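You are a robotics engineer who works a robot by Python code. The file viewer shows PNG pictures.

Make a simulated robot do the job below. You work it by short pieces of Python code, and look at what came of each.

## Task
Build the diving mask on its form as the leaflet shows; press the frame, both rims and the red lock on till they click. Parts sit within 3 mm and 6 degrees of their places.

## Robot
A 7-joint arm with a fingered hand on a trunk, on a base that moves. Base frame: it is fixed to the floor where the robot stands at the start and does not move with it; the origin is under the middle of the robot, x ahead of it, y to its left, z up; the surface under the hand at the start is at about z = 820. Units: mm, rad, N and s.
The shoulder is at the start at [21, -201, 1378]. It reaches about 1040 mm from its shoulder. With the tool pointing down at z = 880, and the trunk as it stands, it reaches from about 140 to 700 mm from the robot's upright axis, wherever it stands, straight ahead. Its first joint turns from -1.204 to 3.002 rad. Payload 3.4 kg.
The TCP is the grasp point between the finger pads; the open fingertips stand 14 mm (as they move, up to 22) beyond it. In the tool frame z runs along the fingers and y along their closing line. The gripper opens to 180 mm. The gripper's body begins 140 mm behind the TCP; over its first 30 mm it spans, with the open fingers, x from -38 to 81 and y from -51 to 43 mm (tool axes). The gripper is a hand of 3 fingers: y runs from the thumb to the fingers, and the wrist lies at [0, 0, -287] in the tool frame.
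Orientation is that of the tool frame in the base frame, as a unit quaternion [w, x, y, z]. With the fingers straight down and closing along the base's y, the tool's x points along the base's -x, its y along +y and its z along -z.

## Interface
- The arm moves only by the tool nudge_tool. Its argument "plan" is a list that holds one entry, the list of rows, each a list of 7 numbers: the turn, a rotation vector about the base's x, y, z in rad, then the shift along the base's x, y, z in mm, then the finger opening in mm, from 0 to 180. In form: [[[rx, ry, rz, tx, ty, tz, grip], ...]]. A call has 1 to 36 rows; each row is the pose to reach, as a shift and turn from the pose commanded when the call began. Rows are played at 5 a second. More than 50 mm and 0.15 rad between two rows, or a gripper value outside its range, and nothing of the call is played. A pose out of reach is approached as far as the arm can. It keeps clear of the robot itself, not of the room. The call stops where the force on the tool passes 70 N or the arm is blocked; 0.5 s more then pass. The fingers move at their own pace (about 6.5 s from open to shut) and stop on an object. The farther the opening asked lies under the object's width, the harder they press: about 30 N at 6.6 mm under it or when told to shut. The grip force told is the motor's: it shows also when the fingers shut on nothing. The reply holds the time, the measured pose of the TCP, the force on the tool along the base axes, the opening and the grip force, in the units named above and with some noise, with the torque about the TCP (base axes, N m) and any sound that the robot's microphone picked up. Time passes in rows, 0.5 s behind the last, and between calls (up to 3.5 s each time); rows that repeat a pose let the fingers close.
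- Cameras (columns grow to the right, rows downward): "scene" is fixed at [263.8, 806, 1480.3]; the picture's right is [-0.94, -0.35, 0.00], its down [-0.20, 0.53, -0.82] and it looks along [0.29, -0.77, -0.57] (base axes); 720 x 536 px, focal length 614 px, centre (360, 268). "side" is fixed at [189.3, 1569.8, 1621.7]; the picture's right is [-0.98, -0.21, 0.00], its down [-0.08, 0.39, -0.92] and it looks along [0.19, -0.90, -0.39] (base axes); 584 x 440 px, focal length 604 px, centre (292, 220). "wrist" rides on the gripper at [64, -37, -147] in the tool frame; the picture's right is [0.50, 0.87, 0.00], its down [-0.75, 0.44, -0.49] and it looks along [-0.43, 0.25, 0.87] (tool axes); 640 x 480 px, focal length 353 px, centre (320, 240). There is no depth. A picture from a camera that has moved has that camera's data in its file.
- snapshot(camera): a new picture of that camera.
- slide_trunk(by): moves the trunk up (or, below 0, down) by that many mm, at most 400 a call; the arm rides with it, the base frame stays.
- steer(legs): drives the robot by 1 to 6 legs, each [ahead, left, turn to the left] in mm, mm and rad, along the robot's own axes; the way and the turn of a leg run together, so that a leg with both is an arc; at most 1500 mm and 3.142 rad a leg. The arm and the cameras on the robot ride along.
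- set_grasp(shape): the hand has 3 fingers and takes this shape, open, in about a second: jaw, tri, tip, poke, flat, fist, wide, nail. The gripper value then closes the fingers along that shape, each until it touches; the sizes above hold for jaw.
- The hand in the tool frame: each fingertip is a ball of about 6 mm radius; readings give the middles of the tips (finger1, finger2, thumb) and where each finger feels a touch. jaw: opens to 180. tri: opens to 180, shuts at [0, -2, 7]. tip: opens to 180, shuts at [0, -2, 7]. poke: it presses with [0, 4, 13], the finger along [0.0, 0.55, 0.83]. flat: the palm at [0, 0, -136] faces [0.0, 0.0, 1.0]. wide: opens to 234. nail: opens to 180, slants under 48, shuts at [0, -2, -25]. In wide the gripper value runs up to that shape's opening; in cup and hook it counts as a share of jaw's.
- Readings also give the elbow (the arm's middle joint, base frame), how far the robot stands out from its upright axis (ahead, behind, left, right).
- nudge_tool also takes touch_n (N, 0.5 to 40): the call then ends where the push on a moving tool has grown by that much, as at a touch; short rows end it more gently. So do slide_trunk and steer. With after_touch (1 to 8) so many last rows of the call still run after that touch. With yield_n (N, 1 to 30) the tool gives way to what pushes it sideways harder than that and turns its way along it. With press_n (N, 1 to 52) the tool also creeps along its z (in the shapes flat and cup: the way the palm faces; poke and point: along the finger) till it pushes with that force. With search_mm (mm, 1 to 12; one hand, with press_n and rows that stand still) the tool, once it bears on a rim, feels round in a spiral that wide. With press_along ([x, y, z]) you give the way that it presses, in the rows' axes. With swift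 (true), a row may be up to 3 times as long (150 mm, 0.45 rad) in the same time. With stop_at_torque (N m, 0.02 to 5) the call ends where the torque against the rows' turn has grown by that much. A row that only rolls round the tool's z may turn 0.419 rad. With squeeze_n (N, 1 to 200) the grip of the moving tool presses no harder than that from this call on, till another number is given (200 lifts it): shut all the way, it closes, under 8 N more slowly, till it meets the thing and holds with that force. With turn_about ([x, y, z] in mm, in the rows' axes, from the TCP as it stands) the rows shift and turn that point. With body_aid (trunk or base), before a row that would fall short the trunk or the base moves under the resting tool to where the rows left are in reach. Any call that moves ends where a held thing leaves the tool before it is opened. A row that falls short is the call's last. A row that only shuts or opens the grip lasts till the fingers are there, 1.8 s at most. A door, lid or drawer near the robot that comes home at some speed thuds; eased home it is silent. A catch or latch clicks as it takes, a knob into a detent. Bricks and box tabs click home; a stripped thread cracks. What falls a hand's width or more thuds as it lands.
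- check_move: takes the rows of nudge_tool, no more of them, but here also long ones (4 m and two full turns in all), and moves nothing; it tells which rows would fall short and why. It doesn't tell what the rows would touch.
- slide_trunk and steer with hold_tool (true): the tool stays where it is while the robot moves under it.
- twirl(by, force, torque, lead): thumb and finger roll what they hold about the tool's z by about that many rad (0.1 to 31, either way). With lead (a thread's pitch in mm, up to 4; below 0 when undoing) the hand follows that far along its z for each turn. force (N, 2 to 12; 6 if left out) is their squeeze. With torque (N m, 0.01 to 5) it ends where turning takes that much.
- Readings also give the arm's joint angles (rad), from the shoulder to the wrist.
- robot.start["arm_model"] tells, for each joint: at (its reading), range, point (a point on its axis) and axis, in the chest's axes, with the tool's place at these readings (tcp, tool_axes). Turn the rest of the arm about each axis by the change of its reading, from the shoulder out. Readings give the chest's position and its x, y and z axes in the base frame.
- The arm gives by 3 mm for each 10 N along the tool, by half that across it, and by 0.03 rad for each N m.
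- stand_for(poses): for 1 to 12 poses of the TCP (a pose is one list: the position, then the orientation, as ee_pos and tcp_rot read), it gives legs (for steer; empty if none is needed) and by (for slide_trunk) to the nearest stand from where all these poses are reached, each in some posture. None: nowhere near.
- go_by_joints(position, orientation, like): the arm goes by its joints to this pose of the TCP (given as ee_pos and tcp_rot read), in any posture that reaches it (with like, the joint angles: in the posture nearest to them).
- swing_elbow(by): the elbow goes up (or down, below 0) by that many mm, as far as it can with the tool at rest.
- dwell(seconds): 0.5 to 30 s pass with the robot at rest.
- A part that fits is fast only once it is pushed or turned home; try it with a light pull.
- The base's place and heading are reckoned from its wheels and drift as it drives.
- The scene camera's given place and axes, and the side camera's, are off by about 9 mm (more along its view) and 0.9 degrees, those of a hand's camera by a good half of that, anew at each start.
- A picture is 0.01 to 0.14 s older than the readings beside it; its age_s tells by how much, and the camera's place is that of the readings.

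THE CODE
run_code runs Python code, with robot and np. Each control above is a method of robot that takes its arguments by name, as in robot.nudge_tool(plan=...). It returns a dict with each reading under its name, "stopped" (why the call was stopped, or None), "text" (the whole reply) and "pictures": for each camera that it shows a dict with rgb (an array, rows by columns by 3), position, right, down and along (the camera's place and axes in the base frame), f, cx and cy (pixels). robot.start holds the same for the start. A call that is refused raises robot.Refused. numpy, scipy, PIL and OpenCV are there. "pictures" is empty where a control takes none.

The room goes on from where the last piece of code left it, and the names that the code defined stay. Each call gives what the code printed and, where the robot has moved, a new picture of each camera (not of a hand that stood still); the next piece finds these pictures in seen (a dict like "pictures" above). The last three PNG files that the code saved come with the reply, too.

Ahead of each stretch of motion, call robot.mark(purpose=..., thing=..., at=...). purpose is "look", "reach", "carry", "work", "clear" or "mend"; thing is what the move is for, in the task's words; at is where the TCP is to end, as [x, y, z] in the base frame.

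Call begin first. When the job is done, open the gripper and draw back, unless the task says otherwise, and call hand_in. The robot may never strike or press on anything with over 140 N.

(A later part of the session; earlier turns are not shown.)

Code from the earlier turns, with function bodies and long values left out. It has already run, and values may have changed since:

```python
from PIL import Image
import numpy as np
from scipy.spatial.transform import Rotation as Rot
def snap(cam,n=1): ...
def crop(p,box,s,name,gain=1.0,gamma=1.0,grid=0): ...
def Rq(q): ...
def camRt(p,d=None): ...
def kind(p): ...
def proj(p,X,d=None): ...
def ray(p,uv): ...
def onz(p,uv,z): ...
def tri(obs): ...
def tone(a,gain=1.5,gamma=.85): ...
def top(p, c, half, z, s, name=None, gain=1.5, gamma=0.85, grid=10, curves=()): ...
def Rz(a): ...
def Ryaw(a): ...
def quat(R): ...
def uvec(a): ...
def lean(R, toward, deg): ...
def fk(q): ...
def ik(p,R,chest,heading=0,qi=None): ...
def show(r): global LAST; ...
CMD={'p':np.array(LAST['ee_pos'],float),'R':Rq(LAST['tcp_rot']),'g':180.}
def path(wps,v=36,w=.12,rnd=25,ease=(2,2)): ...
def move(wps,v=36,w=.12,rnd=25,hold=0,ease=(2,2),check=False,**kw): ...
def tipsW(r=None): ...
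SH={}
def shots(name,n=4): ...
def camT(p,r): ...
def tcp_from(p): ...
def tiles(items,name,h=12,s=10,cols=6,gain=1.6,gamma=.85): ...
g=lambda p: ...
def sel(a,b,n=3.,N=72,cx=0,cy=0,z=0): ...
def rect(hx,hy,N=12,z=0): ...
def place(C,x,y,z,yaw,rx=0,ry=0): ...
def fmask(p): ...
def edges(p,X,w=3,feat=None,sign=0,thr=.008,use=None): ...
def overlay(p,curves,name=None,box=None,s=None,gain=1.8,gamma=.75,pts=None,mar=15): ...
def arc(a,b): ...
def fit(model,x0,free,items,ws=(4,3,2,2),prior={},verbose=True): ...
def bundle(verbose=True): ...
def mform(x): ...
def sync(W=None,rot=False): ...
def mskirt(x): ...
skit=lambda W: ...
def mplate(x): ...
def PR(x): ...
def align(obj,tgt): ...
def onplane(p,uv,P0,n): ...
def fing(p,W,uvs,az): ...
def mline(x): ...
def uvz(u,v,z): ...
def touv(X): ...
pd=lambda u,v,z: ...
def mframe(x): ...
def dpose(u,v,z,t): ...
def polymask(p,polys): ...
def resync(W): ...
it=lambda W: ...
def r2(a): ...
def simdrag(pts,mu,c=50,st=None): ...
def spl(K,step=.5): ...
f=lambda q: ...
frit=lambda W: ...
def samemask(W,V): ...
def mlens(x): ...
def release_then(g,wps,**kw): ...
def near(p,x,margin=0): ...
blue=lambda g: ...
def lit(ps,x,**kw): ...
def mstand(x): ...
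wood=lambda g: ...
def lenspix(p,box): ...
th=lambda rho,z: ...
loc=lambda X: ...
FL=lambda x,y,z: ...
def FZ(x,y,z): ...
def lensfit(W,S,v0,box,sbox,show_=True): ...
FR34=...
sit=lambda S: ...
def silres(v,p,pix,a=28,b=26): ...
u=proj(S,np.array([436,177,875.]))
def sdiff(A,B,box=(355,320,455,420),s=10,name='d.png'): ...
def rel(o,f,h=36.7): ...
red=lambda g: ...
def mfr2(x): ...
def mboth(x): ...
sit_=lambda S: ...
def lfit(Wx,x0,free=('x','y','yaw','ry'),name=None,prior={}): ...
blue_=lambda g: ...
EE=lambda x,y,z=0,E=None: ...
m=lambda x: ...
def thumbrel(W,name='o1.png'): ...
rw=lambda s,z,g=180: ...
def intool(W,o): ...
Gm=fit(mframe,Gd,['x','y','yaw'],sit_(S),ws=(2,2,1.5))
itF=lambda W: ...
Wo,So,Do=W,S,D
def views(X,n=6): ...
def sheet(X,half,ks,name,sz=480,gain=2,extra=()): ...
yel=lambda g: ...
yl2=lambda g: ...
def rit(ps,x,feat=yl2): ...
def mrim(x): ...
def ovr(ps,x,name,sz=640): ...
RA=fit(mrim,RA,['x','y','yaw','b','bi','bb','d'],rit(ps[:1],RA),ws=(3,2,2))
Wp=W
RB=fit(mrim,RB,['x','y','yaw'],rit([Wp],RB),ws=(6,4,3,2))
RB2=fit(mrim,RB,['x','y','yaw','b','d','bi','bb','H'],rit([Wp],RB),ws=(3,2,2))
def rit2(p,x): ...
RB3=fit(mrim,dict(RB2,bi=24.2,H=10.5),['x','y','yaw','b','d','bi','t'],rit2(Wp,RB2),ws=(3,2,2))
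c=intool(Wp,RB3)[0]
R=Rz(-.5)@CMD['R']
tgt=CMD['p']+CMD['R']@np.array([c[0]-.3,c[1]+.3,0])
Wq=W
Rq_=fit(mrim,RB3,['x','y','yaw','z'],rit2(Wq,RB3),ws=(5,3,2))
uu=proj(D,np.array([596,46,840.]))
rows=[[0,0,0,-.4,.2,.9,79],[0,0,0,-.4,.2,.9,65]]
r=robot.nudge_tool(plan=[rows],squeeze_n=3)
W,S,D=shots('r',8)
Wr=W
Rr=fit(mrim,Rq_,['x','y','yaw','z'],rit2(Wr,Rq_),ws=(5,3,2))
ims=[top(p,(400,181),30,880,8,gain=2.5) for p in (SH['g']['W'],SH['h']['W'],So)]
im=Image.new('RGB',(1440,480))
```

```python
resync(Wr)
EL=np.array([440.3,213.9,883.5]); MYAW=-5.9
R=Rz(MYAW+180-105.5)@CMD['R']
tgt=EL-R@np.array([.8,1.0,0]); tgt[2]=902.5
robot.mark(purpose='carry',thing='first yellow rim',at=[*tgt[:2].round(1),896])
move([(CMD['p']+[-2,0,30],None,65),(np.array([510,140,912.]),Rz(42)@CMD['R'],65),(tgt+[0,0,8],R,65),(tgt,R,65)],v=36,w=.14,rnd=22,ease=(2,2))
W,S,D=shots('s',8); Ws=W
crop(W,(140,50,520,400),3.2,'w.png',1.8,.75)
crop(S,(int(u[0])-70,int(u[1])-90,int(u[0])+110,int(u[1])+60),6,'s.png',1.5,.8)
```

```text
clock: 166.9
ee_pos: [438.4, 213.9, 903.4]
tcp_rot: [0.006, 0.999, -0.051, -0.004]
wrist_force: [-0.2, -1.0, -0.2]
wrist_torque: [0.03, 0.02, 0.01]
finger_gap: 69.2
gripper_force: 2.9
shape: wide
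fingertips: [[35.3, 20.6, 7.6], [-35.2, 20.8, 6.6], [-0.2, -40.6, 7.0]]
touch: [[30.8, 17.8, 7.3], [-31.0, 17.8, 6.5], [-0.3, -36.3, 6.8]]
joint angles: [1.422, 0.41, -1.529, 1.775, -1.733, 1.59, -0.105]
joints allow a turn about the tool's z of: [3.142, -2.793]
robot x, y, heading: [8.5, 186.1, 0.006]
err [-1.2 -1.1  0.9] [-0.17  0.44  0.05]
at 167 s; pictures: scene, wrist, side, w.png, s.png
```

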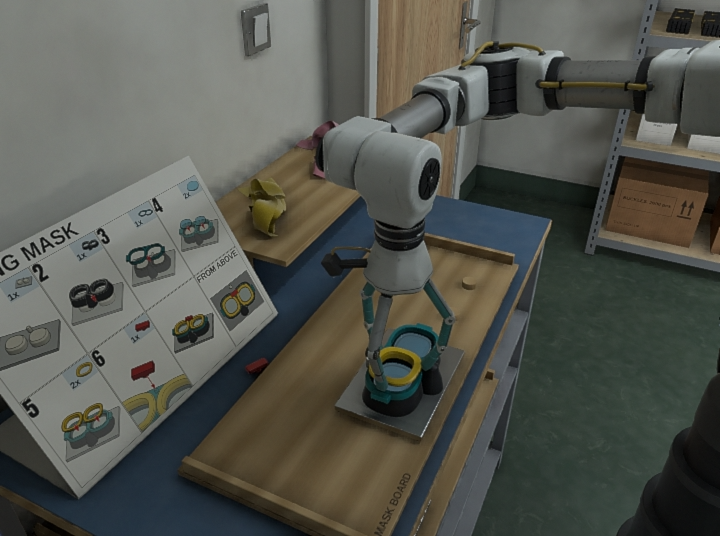

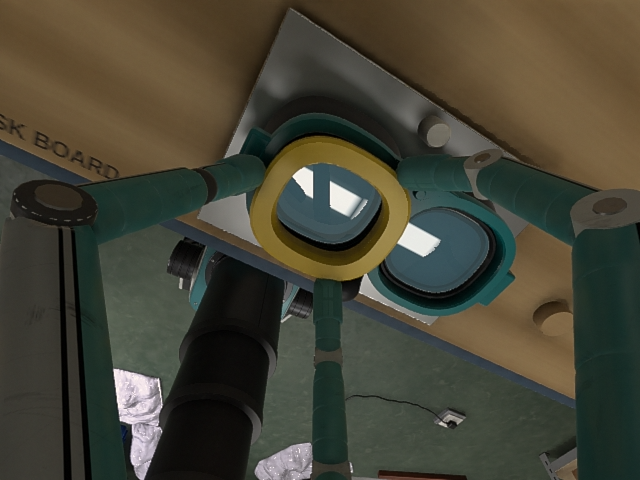

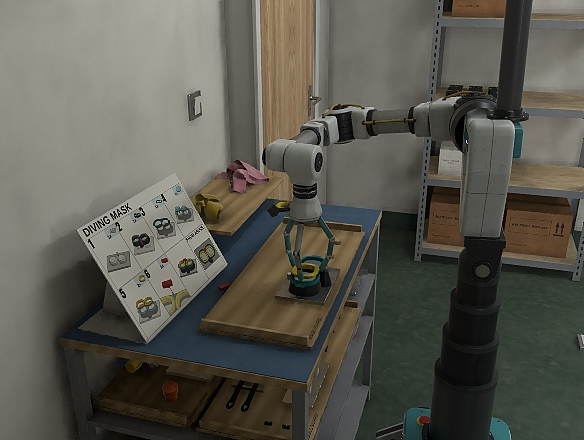

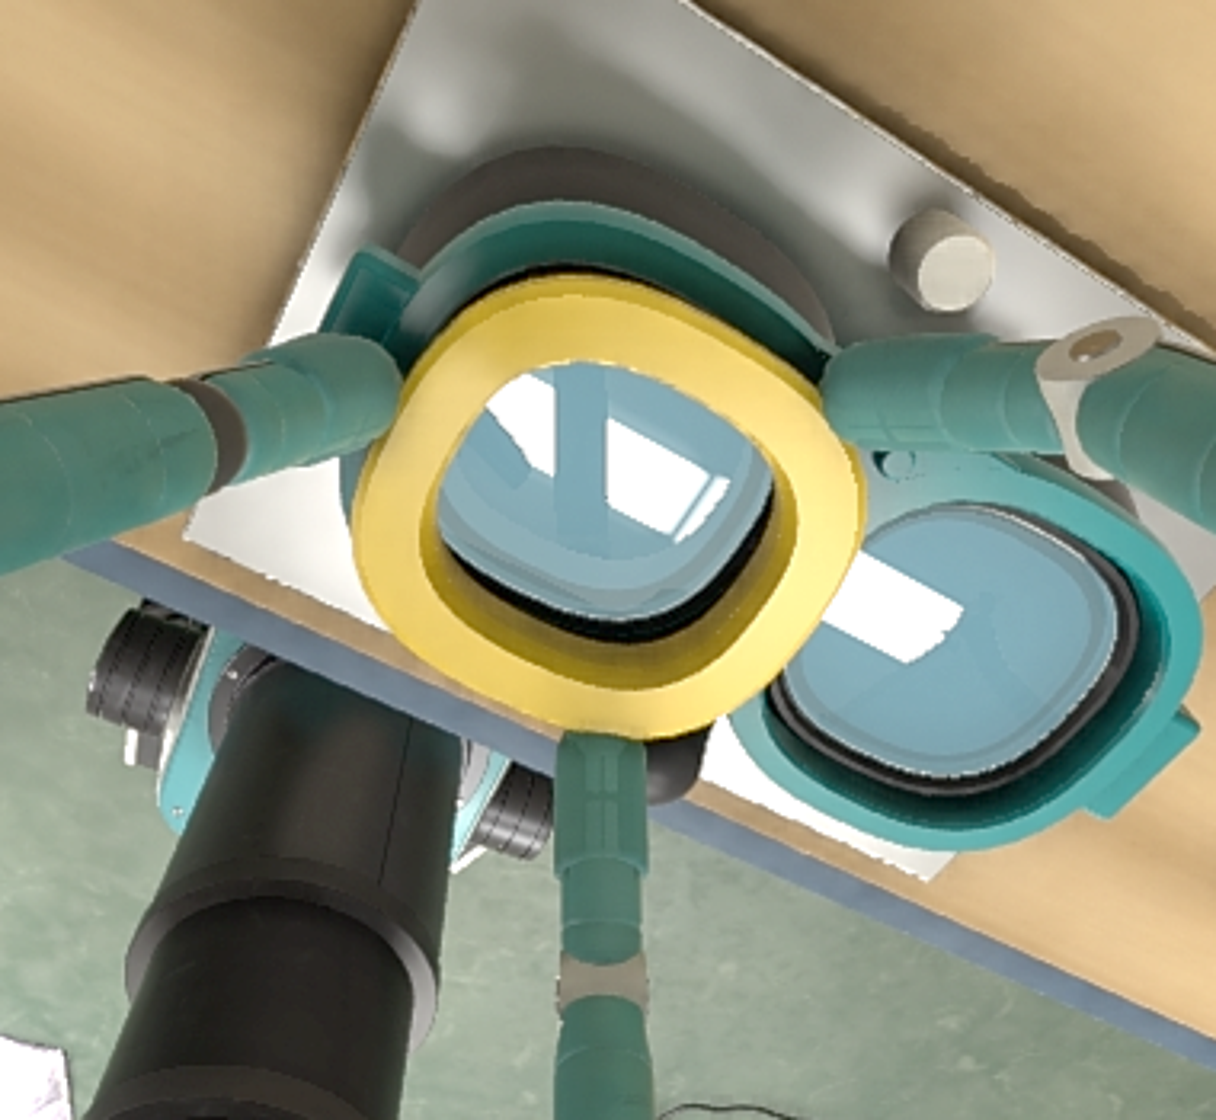

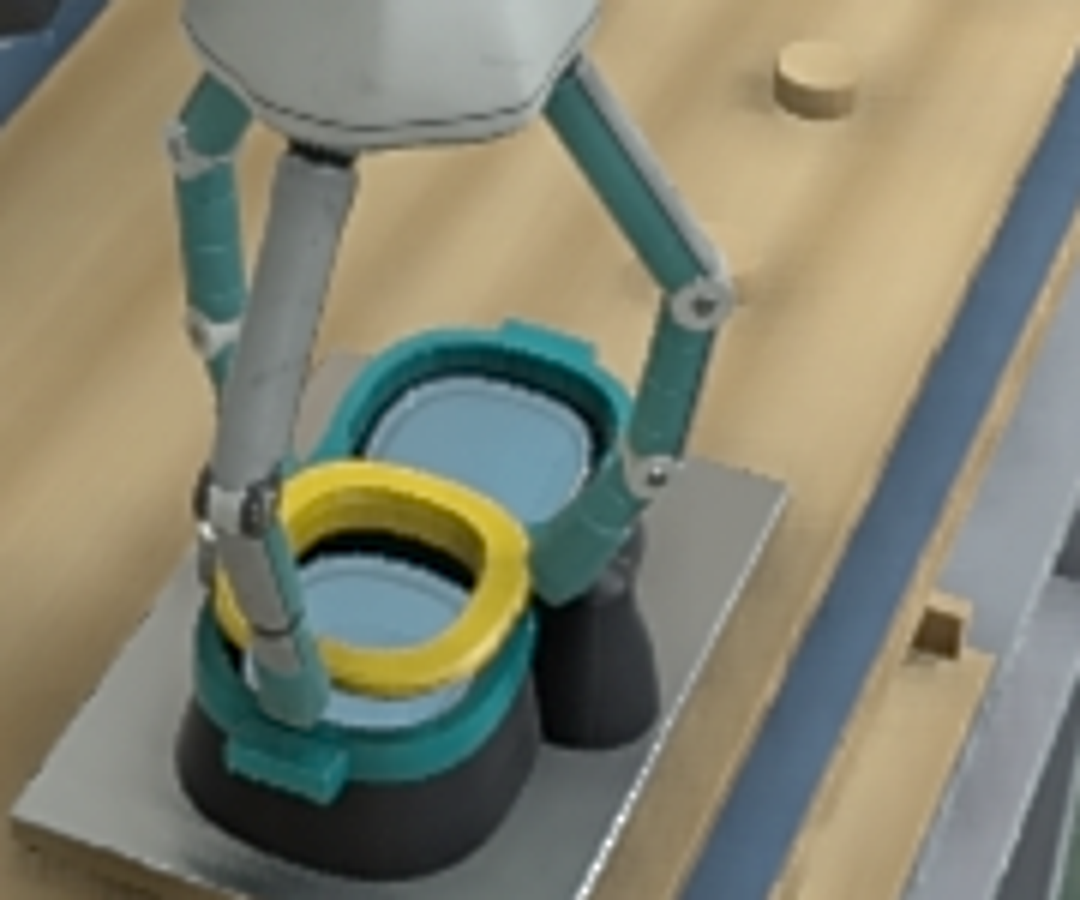

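```python
Ss=S
RM=[[(0,170),(200,165),(245,150),(264,158),(266,178),(250,195),(95,245),(125,480),(0,480)],[(313,280),(343,280),(352,480),(310,480)],[(397,165),(410,152),(500,146),(640,185),(640,480),(570,480),(570,245),(470,195),(408,192)]]
polymask(Ws,RM)
p_,R_=tcp_from(Ws); c=p_+R_@np.array([.8,1,4.6]); print(p_)
Rs=dict(Rr,x=c[0],y=c[1],z=c[2],yaw=-5.9)
Rs=fit(mrim,Rs,['x','y','yaw','z'],rit2(Ws,Rs),ws=(4,3,2)); print(intool(Ws,Rs))
Rs2=fit(mrim,dict(Rs,rx=0,ry=0),['x','y','yaw','z','rx','ry'],rit2(Ws,Rs),ws=(3,2))
polymask(Ws,RM+[proj(Ws,mrim(Rs)['t']).tolist()])
it_=[(Ws,'Ri',{}),(Ws,'R',dict(use=arc(125,250)|arc(290,320))),(Ws,'L',dict(use=arc(340,65)))]
Fs=fit(mframe,dict(FR34,x=436.5,y=177.5,yaw=-5.9),['x','y','yaw','z'],it_)
Fs2=fit(mframe,dict(Fs,z=883.5,yaw=-5.9),['x','y'],it_)
print(rel(Rs,Fs),rel(Rs,Fs2))
C=mframe(Fs);overlay(Ws,[C['Li'],C['L'],C['Ri'],C['R'],mrim(Rs)['t'],mrim(Rs)['it']],'o1.png',box=(220,90,530,330),s=4)
Rss=dict(Rs,x=439,y=216,z=898.3)
Rss=fit(mrim,Rss,['x','y'],[(Ss,'t',dict(use=arc(150,200)|arc(225,305),feat=yl2,sign=-1)),(Ss,'it',dict(use=arc(195,320),feat=red,sign=1)),(Ss,'it',dict(use=arc(95,180),feat=yl2,sign=1))],ws=(3,2,2)); print(rel(Rss,Gm))
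C=mframe(Gm);overlay(Ss,[C['Li'],C['L'],C['Ri'],C['R'],mrim(Rss)['t'],mrim(Rss)['it']],'o2.png',box=(355,315,445,405),s=11)
```

```text
[438.75107891 214.92080849 903.90448229]
{'x': 439.71, 'y': 214.39, 'yaw': -6.09, 'z': 900.4} n [39, 22, 24, 45] med 0.21
(array([1.03, 0.39, 3.5 ]), 'yaw', np.float64(0.2), 'n', array([-0.4,  0.6]))
{'x': 439.76, 'y': 214.31, 'yaw': -6.17, 'z': 900.45, 'rx': 0.58, 'ry': 0.19} n [39, 22, 25, 45] med 0.21
{'x': 437.98, 'y': 179.91, 'yaw': -5.93, 'z': 885.77} n [55, 31, 17] med 0.17
{'x': 436.66, 'y': 177.92} n [50, 31, 5] med 0.39
(array([-1.85, -2.23, 14.62]), -0.2) (array([-0.72, -0.11, 16.9 ]), -0.2)
{'x': 437.7, 'y': 213.88} n [28, 26, 18] med 0.18
(array([-1.25, -2.37, 14.79]), -0.3)
at 167 s; pictures: o1.png, o2.png
```

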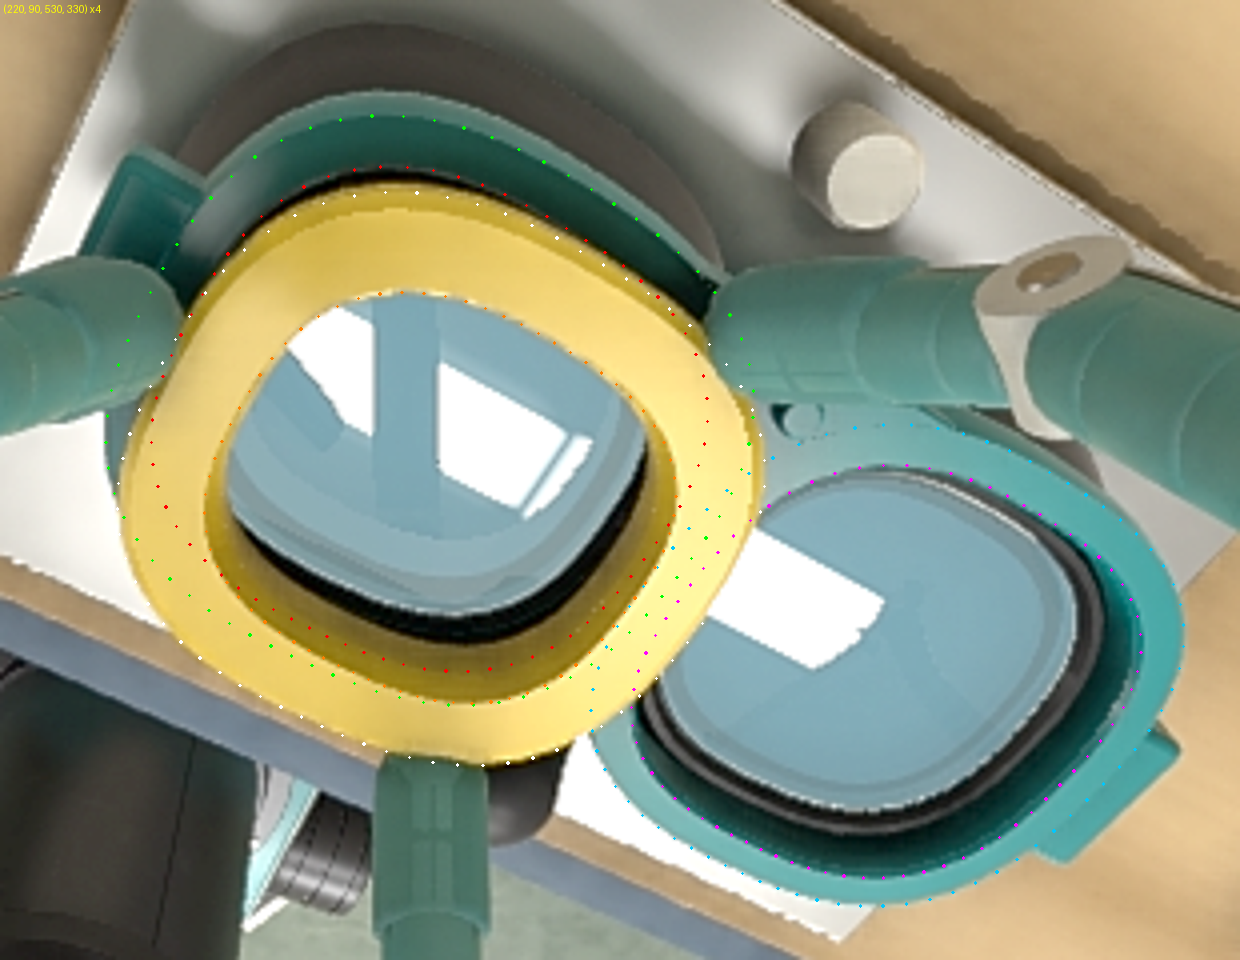

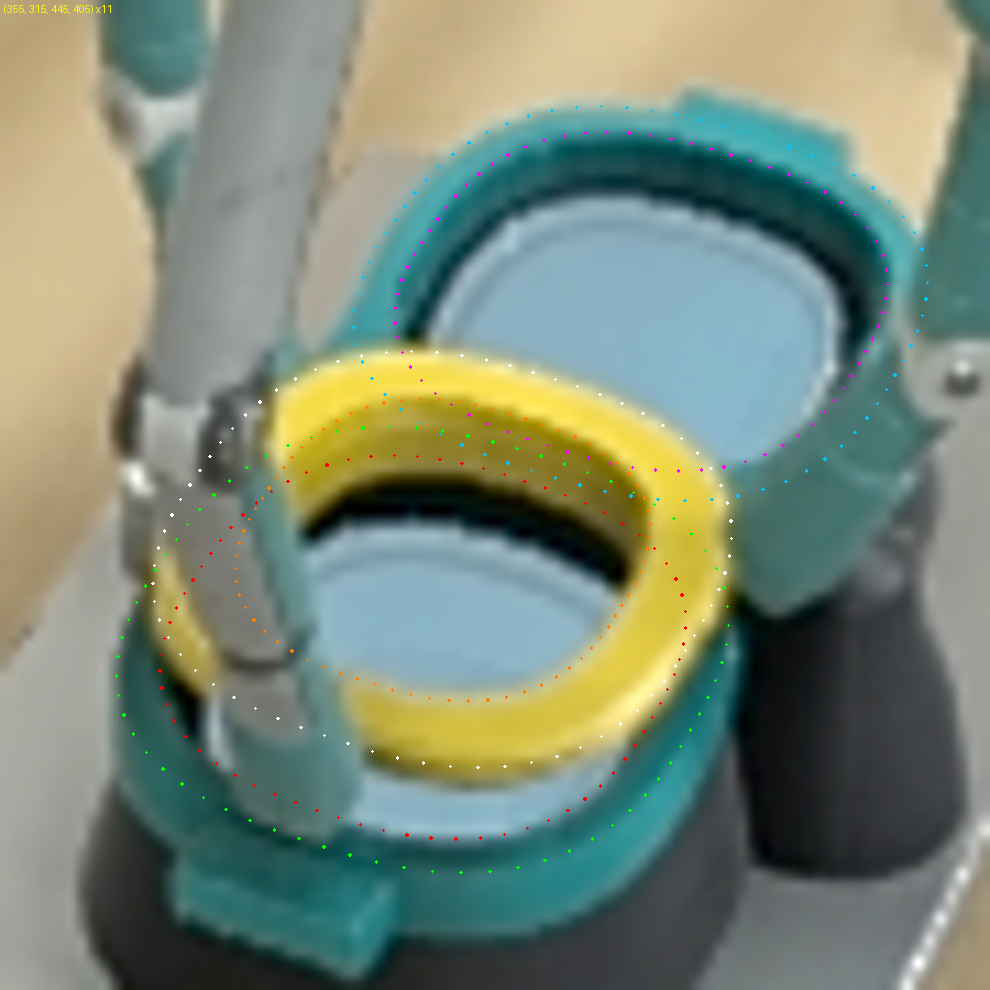

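```python
d=Rz(MYAW)@np.array([1.5,1.7,0])
R=Rot.from_rotvec(np.radians([-.4,-.2,.2])).as_matrix()@CMD['R']
robot.mark(purpose='carry',thing='first yellow rim',at=(CMD['p']+d+[0,0,-9]).round(1).tolist())
move([(CMD['p']+d+[0,0,-2],R,65),(CMD['p']+d+[0,0,-9],R,65)],v=2.2,rnd=1,ease=(0,1),touch_n=4)
W,S,D=shots('t',8); Wt=W
crop(W,(140,50,540,400),3,'w.png',1.8,.75)
crop(S,(int(u[0])-70,int(u[1])-90,int(u[0])+110,int(u[1])+60),6,'s.png',1.5,.8)
def rimrel(W,x,F,h=36.7,it=None,mask=None):
    mask=RM if mask is None else mask
    polymask(W,mask); x=fit(mrim,dict(x,rx=0,ry=0),['x','y','yaw','z'],rit2(W,x),ws=(6,4,3),verbose=False); x=fit(mrim,x,['x','y','yaw','z','rx','ry'],rit2(W,x),ws=(3,2))
    polymask(W,mask+[proj(W,mrim(x)['t']).tolist()])
    F=fit(mframe,F,['x','y','yaw','z'],(it or (lambda W:[(W,'Ri',{}),(W,'R',dict(use=arc(125,250)|arc(290,320))),(W,'L',dict(use=arc(340,65)))]))(W))
    print(intool(W,x),rel(x,F,h)); return x,F
Rt,Ft=rimrel(Wt,dict(Rs,x=441,y=216,z=892),Fs)
```

```text
clock: 168.3
ee_pos: [440.4, 215.0, 896.8]
tcp_rot: [0.008, 0.999, -0.052, 0.002]
wrist_force: [0.1, -0.5, 3.3]
wrist_torque: [-0.08, -0.12, 0.0]
finger_gap: 69.4
gripper_force: 3.6
shape: wide
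fingertips: [[35.6, 19.9, 7.3], [-35.2, 20.8, 6.6], [-0.2, -40.6, 7.0]]
touch: [[32.5, 21.9, 11.2], [-31.1, 18.4, 7.6], [0.4, -36.5, 7.2]]
joint angles: [1.419, 0.403, -1.538, 1.772, -1.754, 1.583, -0.099]
joints allow a turn about the tool's z of: [3.142, -2.793]
robot x, y, heading: [8.6, 186.1, 0.006]
err [-0.9 -1.5  3.3] [-0.03 -0.03 -0.26]
{'x': 442.15, 'y': 215.63, 'yaw': -6.66, 'z': 892.58, 'rx': -0.22, 'ry': -1.42} n [38, 22, 26, 45] med 0.25
{'x': 438.23, 'y': 179.85, 'yaw': -5.82, 'z': 884.32} n [61, 33, 18] med 0.18
(array([0.97, 0.38, 3.43]), 'yaw', np.float64(0.7), 'n', array([-1. ,  0.8])) (array([ 0.27, -0.71,  8.26]), -0.8)
at 168 s; pictures: scene, wrist, side, w.png, s.png
```

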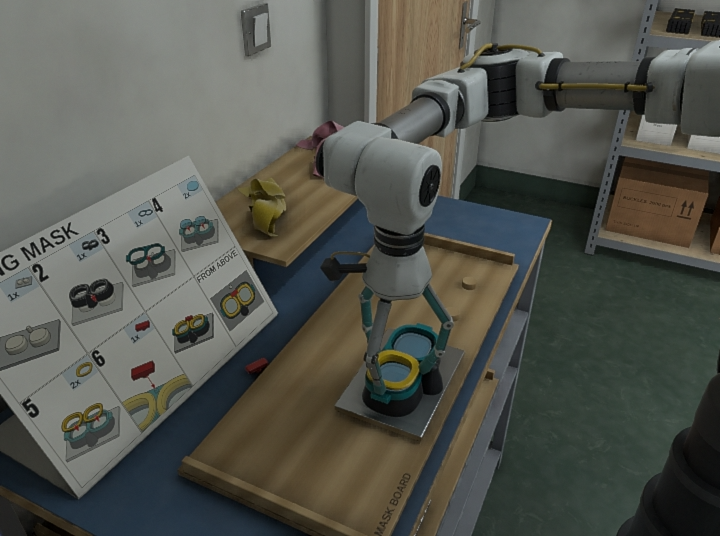

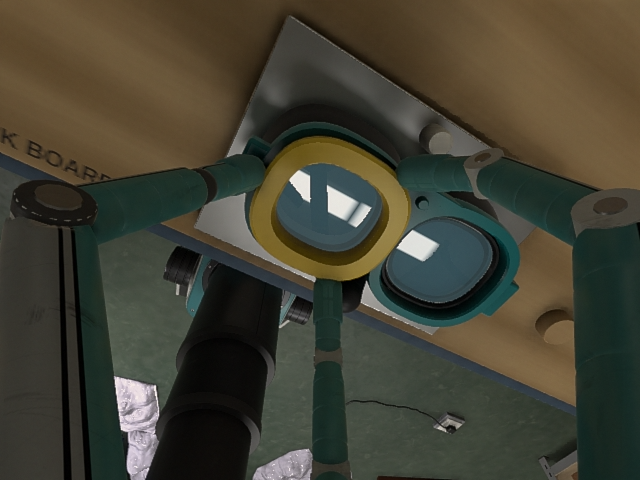

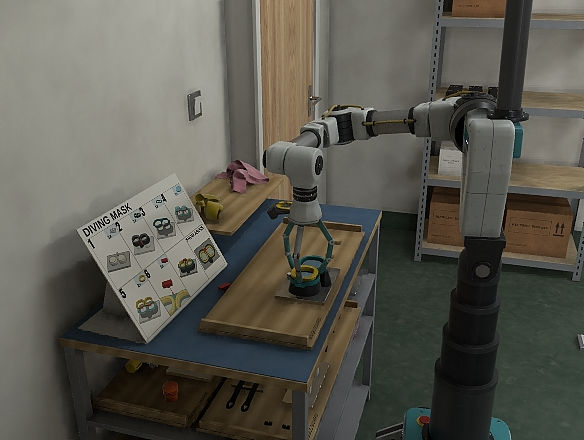

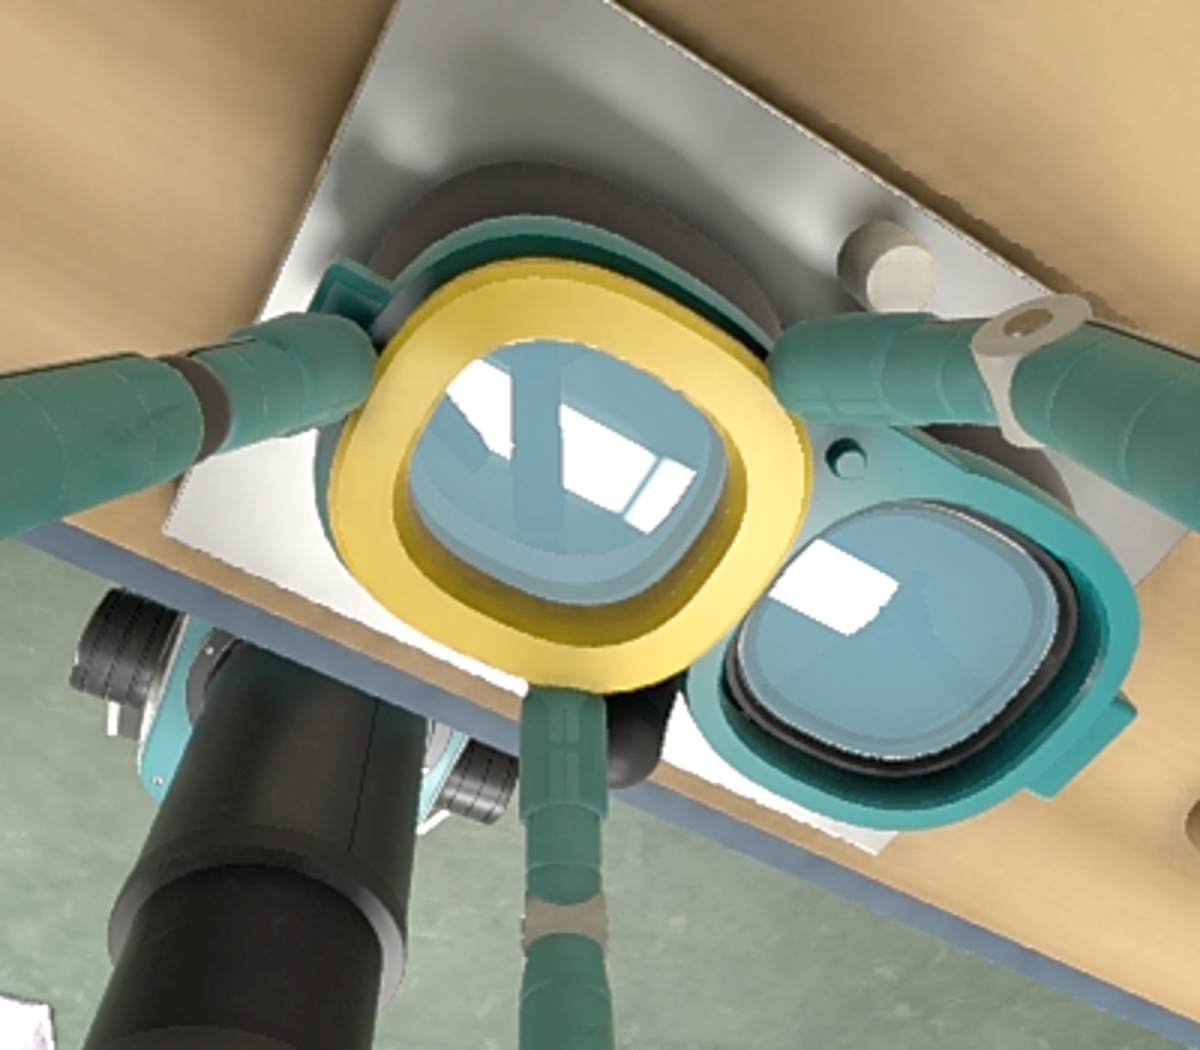

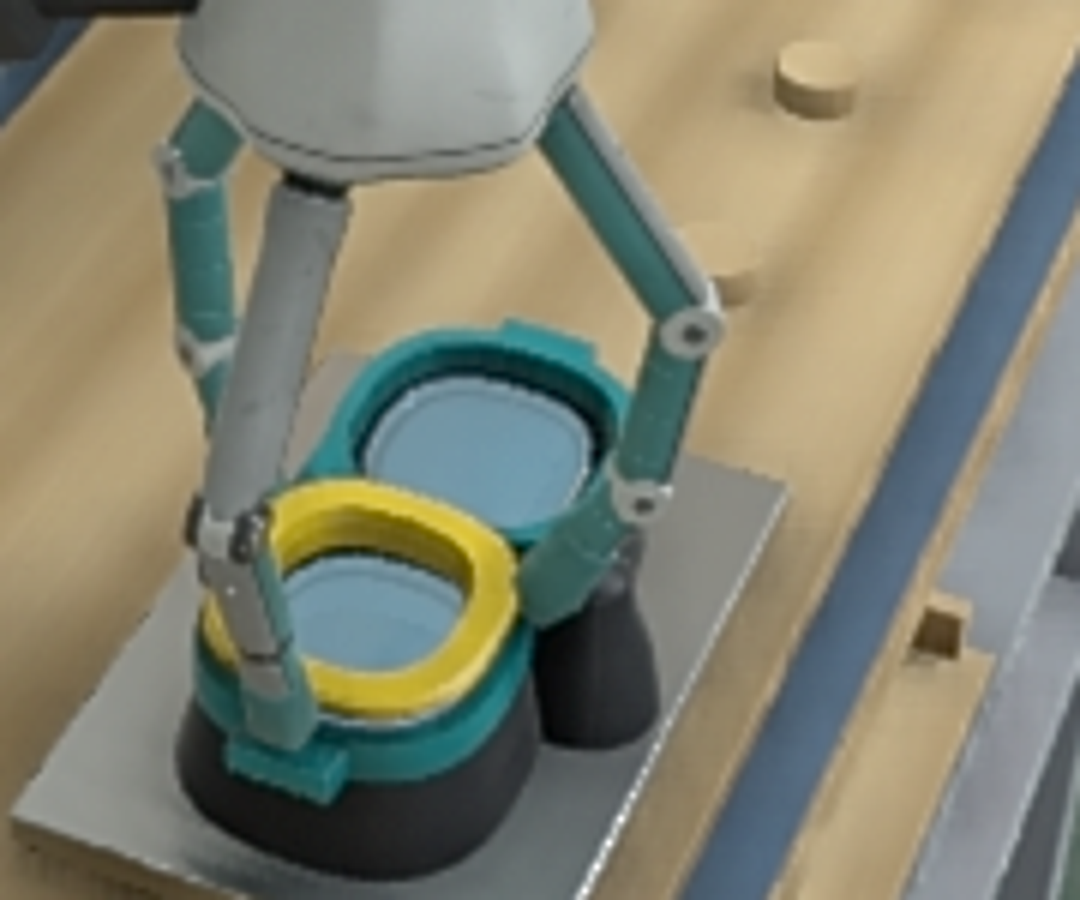

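```python
CMD['p']=np.array([440.9,215.7,895.0])
robot.mark(purpose='work',thing='first yellow rim',at=[441,214.5,901])
rows=[[0,0,0,0,0,.8,65],[0,0,0,0,0,.8,76],[0,0,0,0,0,5,76],[0,0,0,.3,-.2,12,76],[0,0,0,.5,-.3,12.5,60],[0,0,0,.5,-.3,12.5,47]]
r=robot.nudge_tool(plan=[rows],squeeze_n=9); show(r); CMD['p']=CMD['p']+rows[-1][3:6]; CMD['g']=47
W,S,D=shots('u',8); Wu=W
crop(W,(140,50,540,400),3,'w.png',1.8,.75)
crop(S,(int(u[0])-70,int(u[1])-90,int(u[0])+110,int(u[1])+60),6,'s.png',1.5,.8)
FM2=[[(0,170),(225,174),(255,162),(282,167),(291,185),(280,204),(235,216),(125,250),(135,480),(0,480)],[(312,264),(328,252),(344,264),(352,480),(310,480)],[(373,182),(385,164),(450,158),(485,154),(640,195),(640,480),(550,480),(545,240),(450,206),(385,203)]]
Ru,Fu=rimrel(Wu,dict(Rt,z=888),Ft,mask=FM2)
```

```text
clock: 171.6
ee_pos: [442.5, 214.7, 906.2]
tcp_rot: [0.007, 0.999, -0.053, 0.001]
wrist_force: [0.6, 0.7, 0.2]
wrist_torque: [0.01, 0.0, -0.01]
finger_gap: 47.0
gripper_force: 0.1
shape: wide
fingertips: [[25.8, 15.3, 6.8], [-25.2, 13.8, 8.5], [0.9, -30.0, 6.4]]
joint angles: [1.431, 0.403, -1.525, 1.773, -1.737, 1.597, -0.101]
joints allow a turn about the tool's z of: [3.142, -2.793]
robot x, y, heading: [8.6, 186.1, 0.006]
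{'x': 441.27, 'y': 216.42, 'yaw': -5.58, 'z': 889.05, 'rx': 0.21, 'ry': -0.87} n [29, 21, 20, 34] med 0.22
{'x': 438.45, 'y': 180.09, 'yaw': -5.82, 'z': 884.55} n [60, 33, 16] med 0.14
(array([-0.38, -0.13, 17.32]), 'yaw', np.float64(-0.3), 'n', array([-0.6,  1.2])) (array([-0.87, -0.27,  4.5 ]), 0.2)
at 172 s; pictures: scene, wrist, side, w.png, s.png
```

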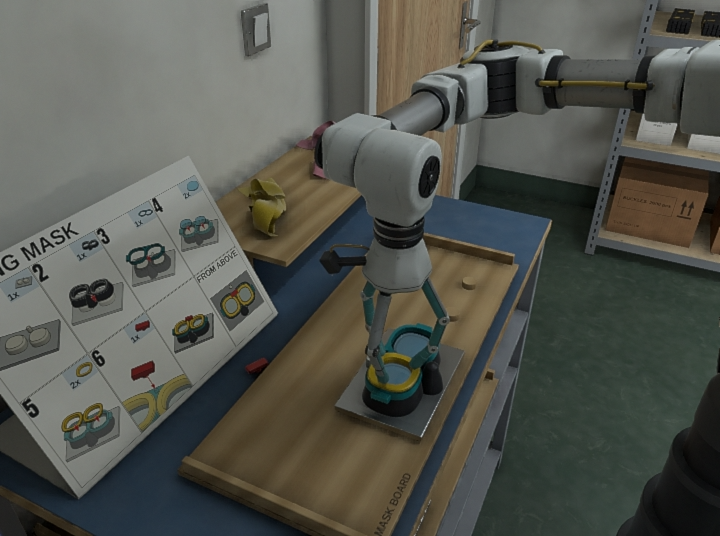

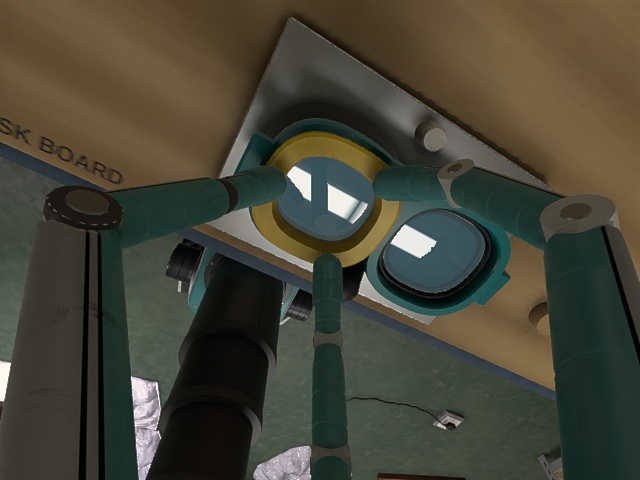

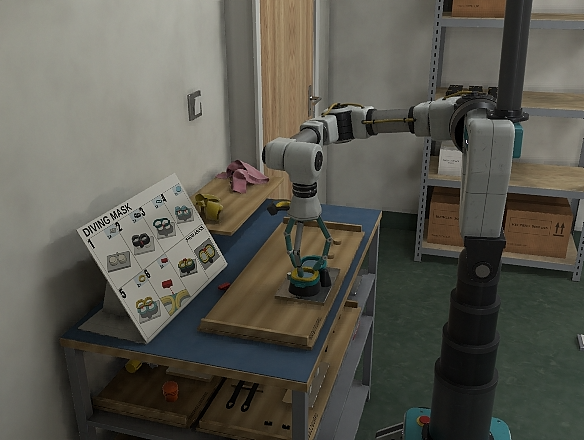

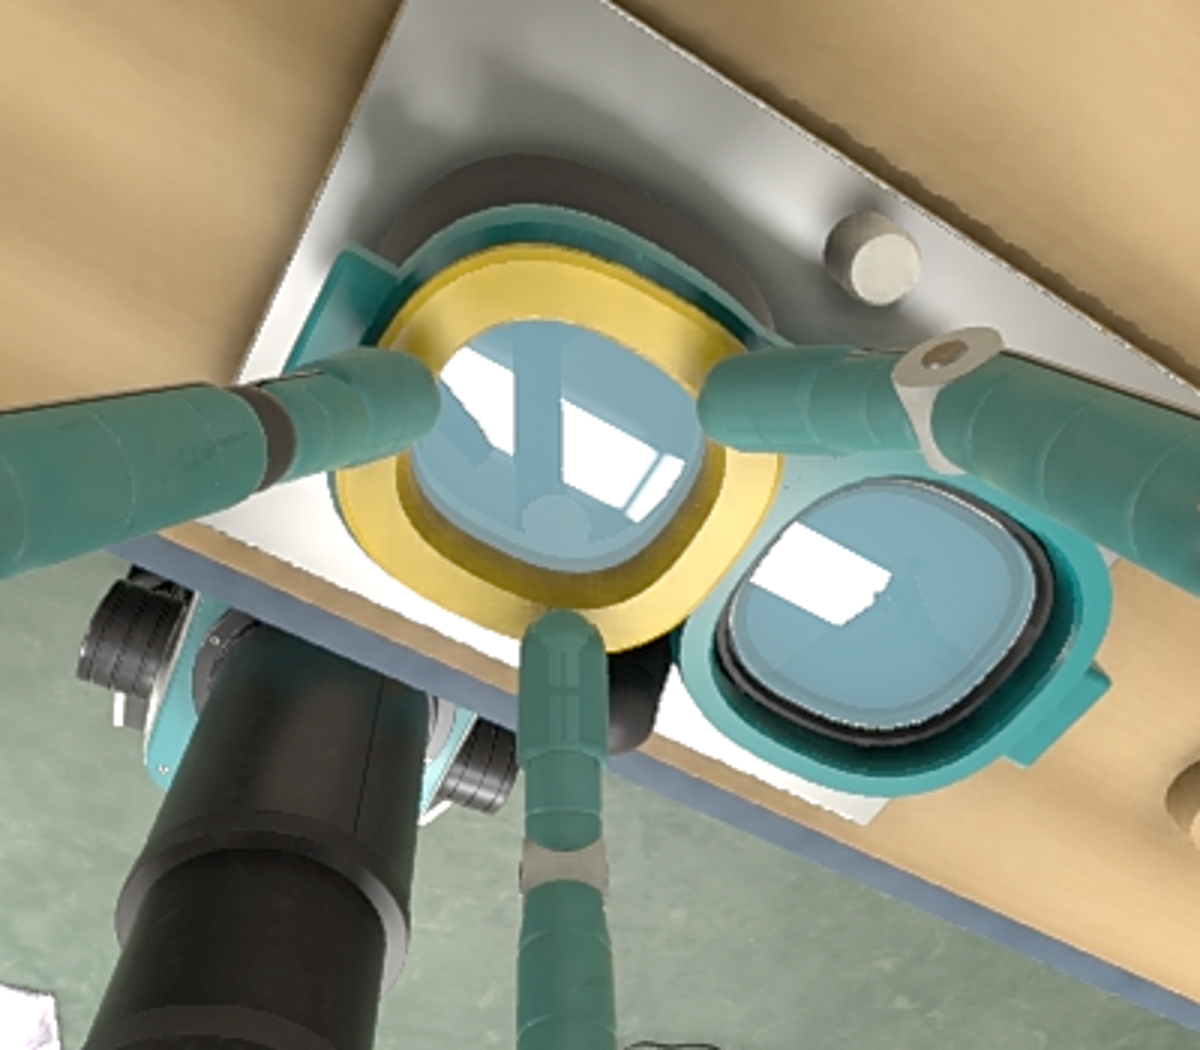

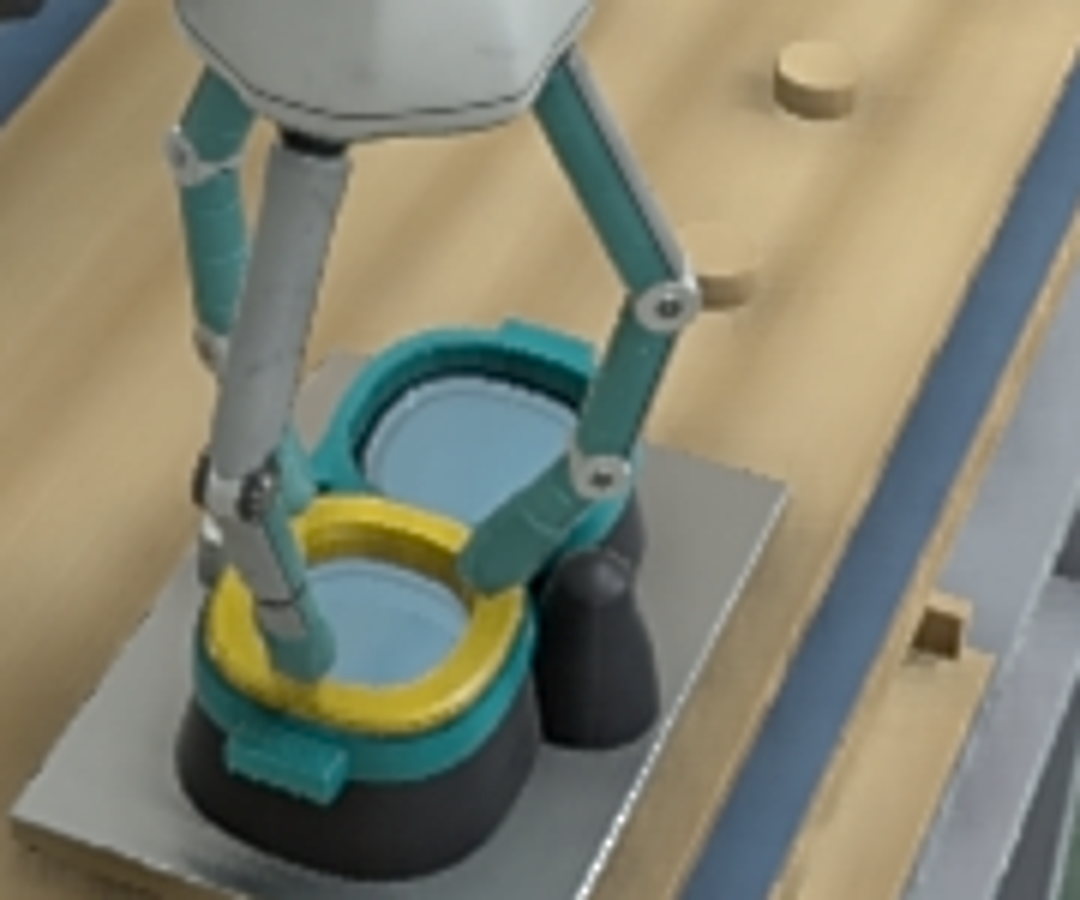

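```python
a=np.radians([.7,.3,0])
rows=[[*a,0,0,z,50] for z in(-1.5,-3.5,-5.5,-7.2,-8.5,-8.5)]
r=robot.nudge_tool(plan=[rows]); show(r); CMD['p']=CMD['p']+rows[-1][3:6]; CMD['g']=50; CMD['R']=Rot.from_rotvec(a).as_matrix()@CMD['R']
W,S,D=shots('v',8); Wv=W
crop(W,(140,50,540,400),3,'w.png',1.8,.75)
sdiff(SH['u']['S'],S)
Rv,Fv=rimrel(Wv,Ru,Fu,mask=FM2)
```

```text
clock: 173.0
ee_pos: [441.0, 216.2, 901.7]
tcp_rot: [0.003, 0.999, -0.049, -0.001]
wrist_force: [0.9, -1.0, 7.0]
wrist_torque: [-0.02, 0.02, -0.03]
finger_gap: 50.6
gripper_force: 0.2
shape: wide
fingertips: [[26.9, 15.7, 7.0], [-27.5, 14.8, 6.2], [0.1, -30.7, 6.4]]
touch: [[28.0, 15.1, 14.4], [-27.0, 14.9, 14.0], [-0.3, -33.1, 14.4]]
joint angles: [1.421, 0.408, -1.527, 1.772, -1.74, 1.585, -0.117]
joints allow a turn about the tool's z of: [3.142, -2.793]
robot x, y, heading: [8.6, 186.1, 0.006]
heard: snap
{'x': 441.09, 'y': 215.19, 'yaw': -5.97, 'z': 887.79, 'rx': 0.68, 'ry': -0.34} n [30, 20, 20, 33] med 0.14
{'x': 438.05, 'y': 178.89, 'yaw': -5.9, 'z': 884.42} n [62, 33, 13] med 0.17
(array([ 0.04,  0.29, 13.95]), 'yaw', np.float64(0.6), 'n', array([-0.4,  1. ])) (array([-0.71, -0.28,  3.37]), -0.1)
at 173 s; pictures: scene, wrist, side, w.png, d.png
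```

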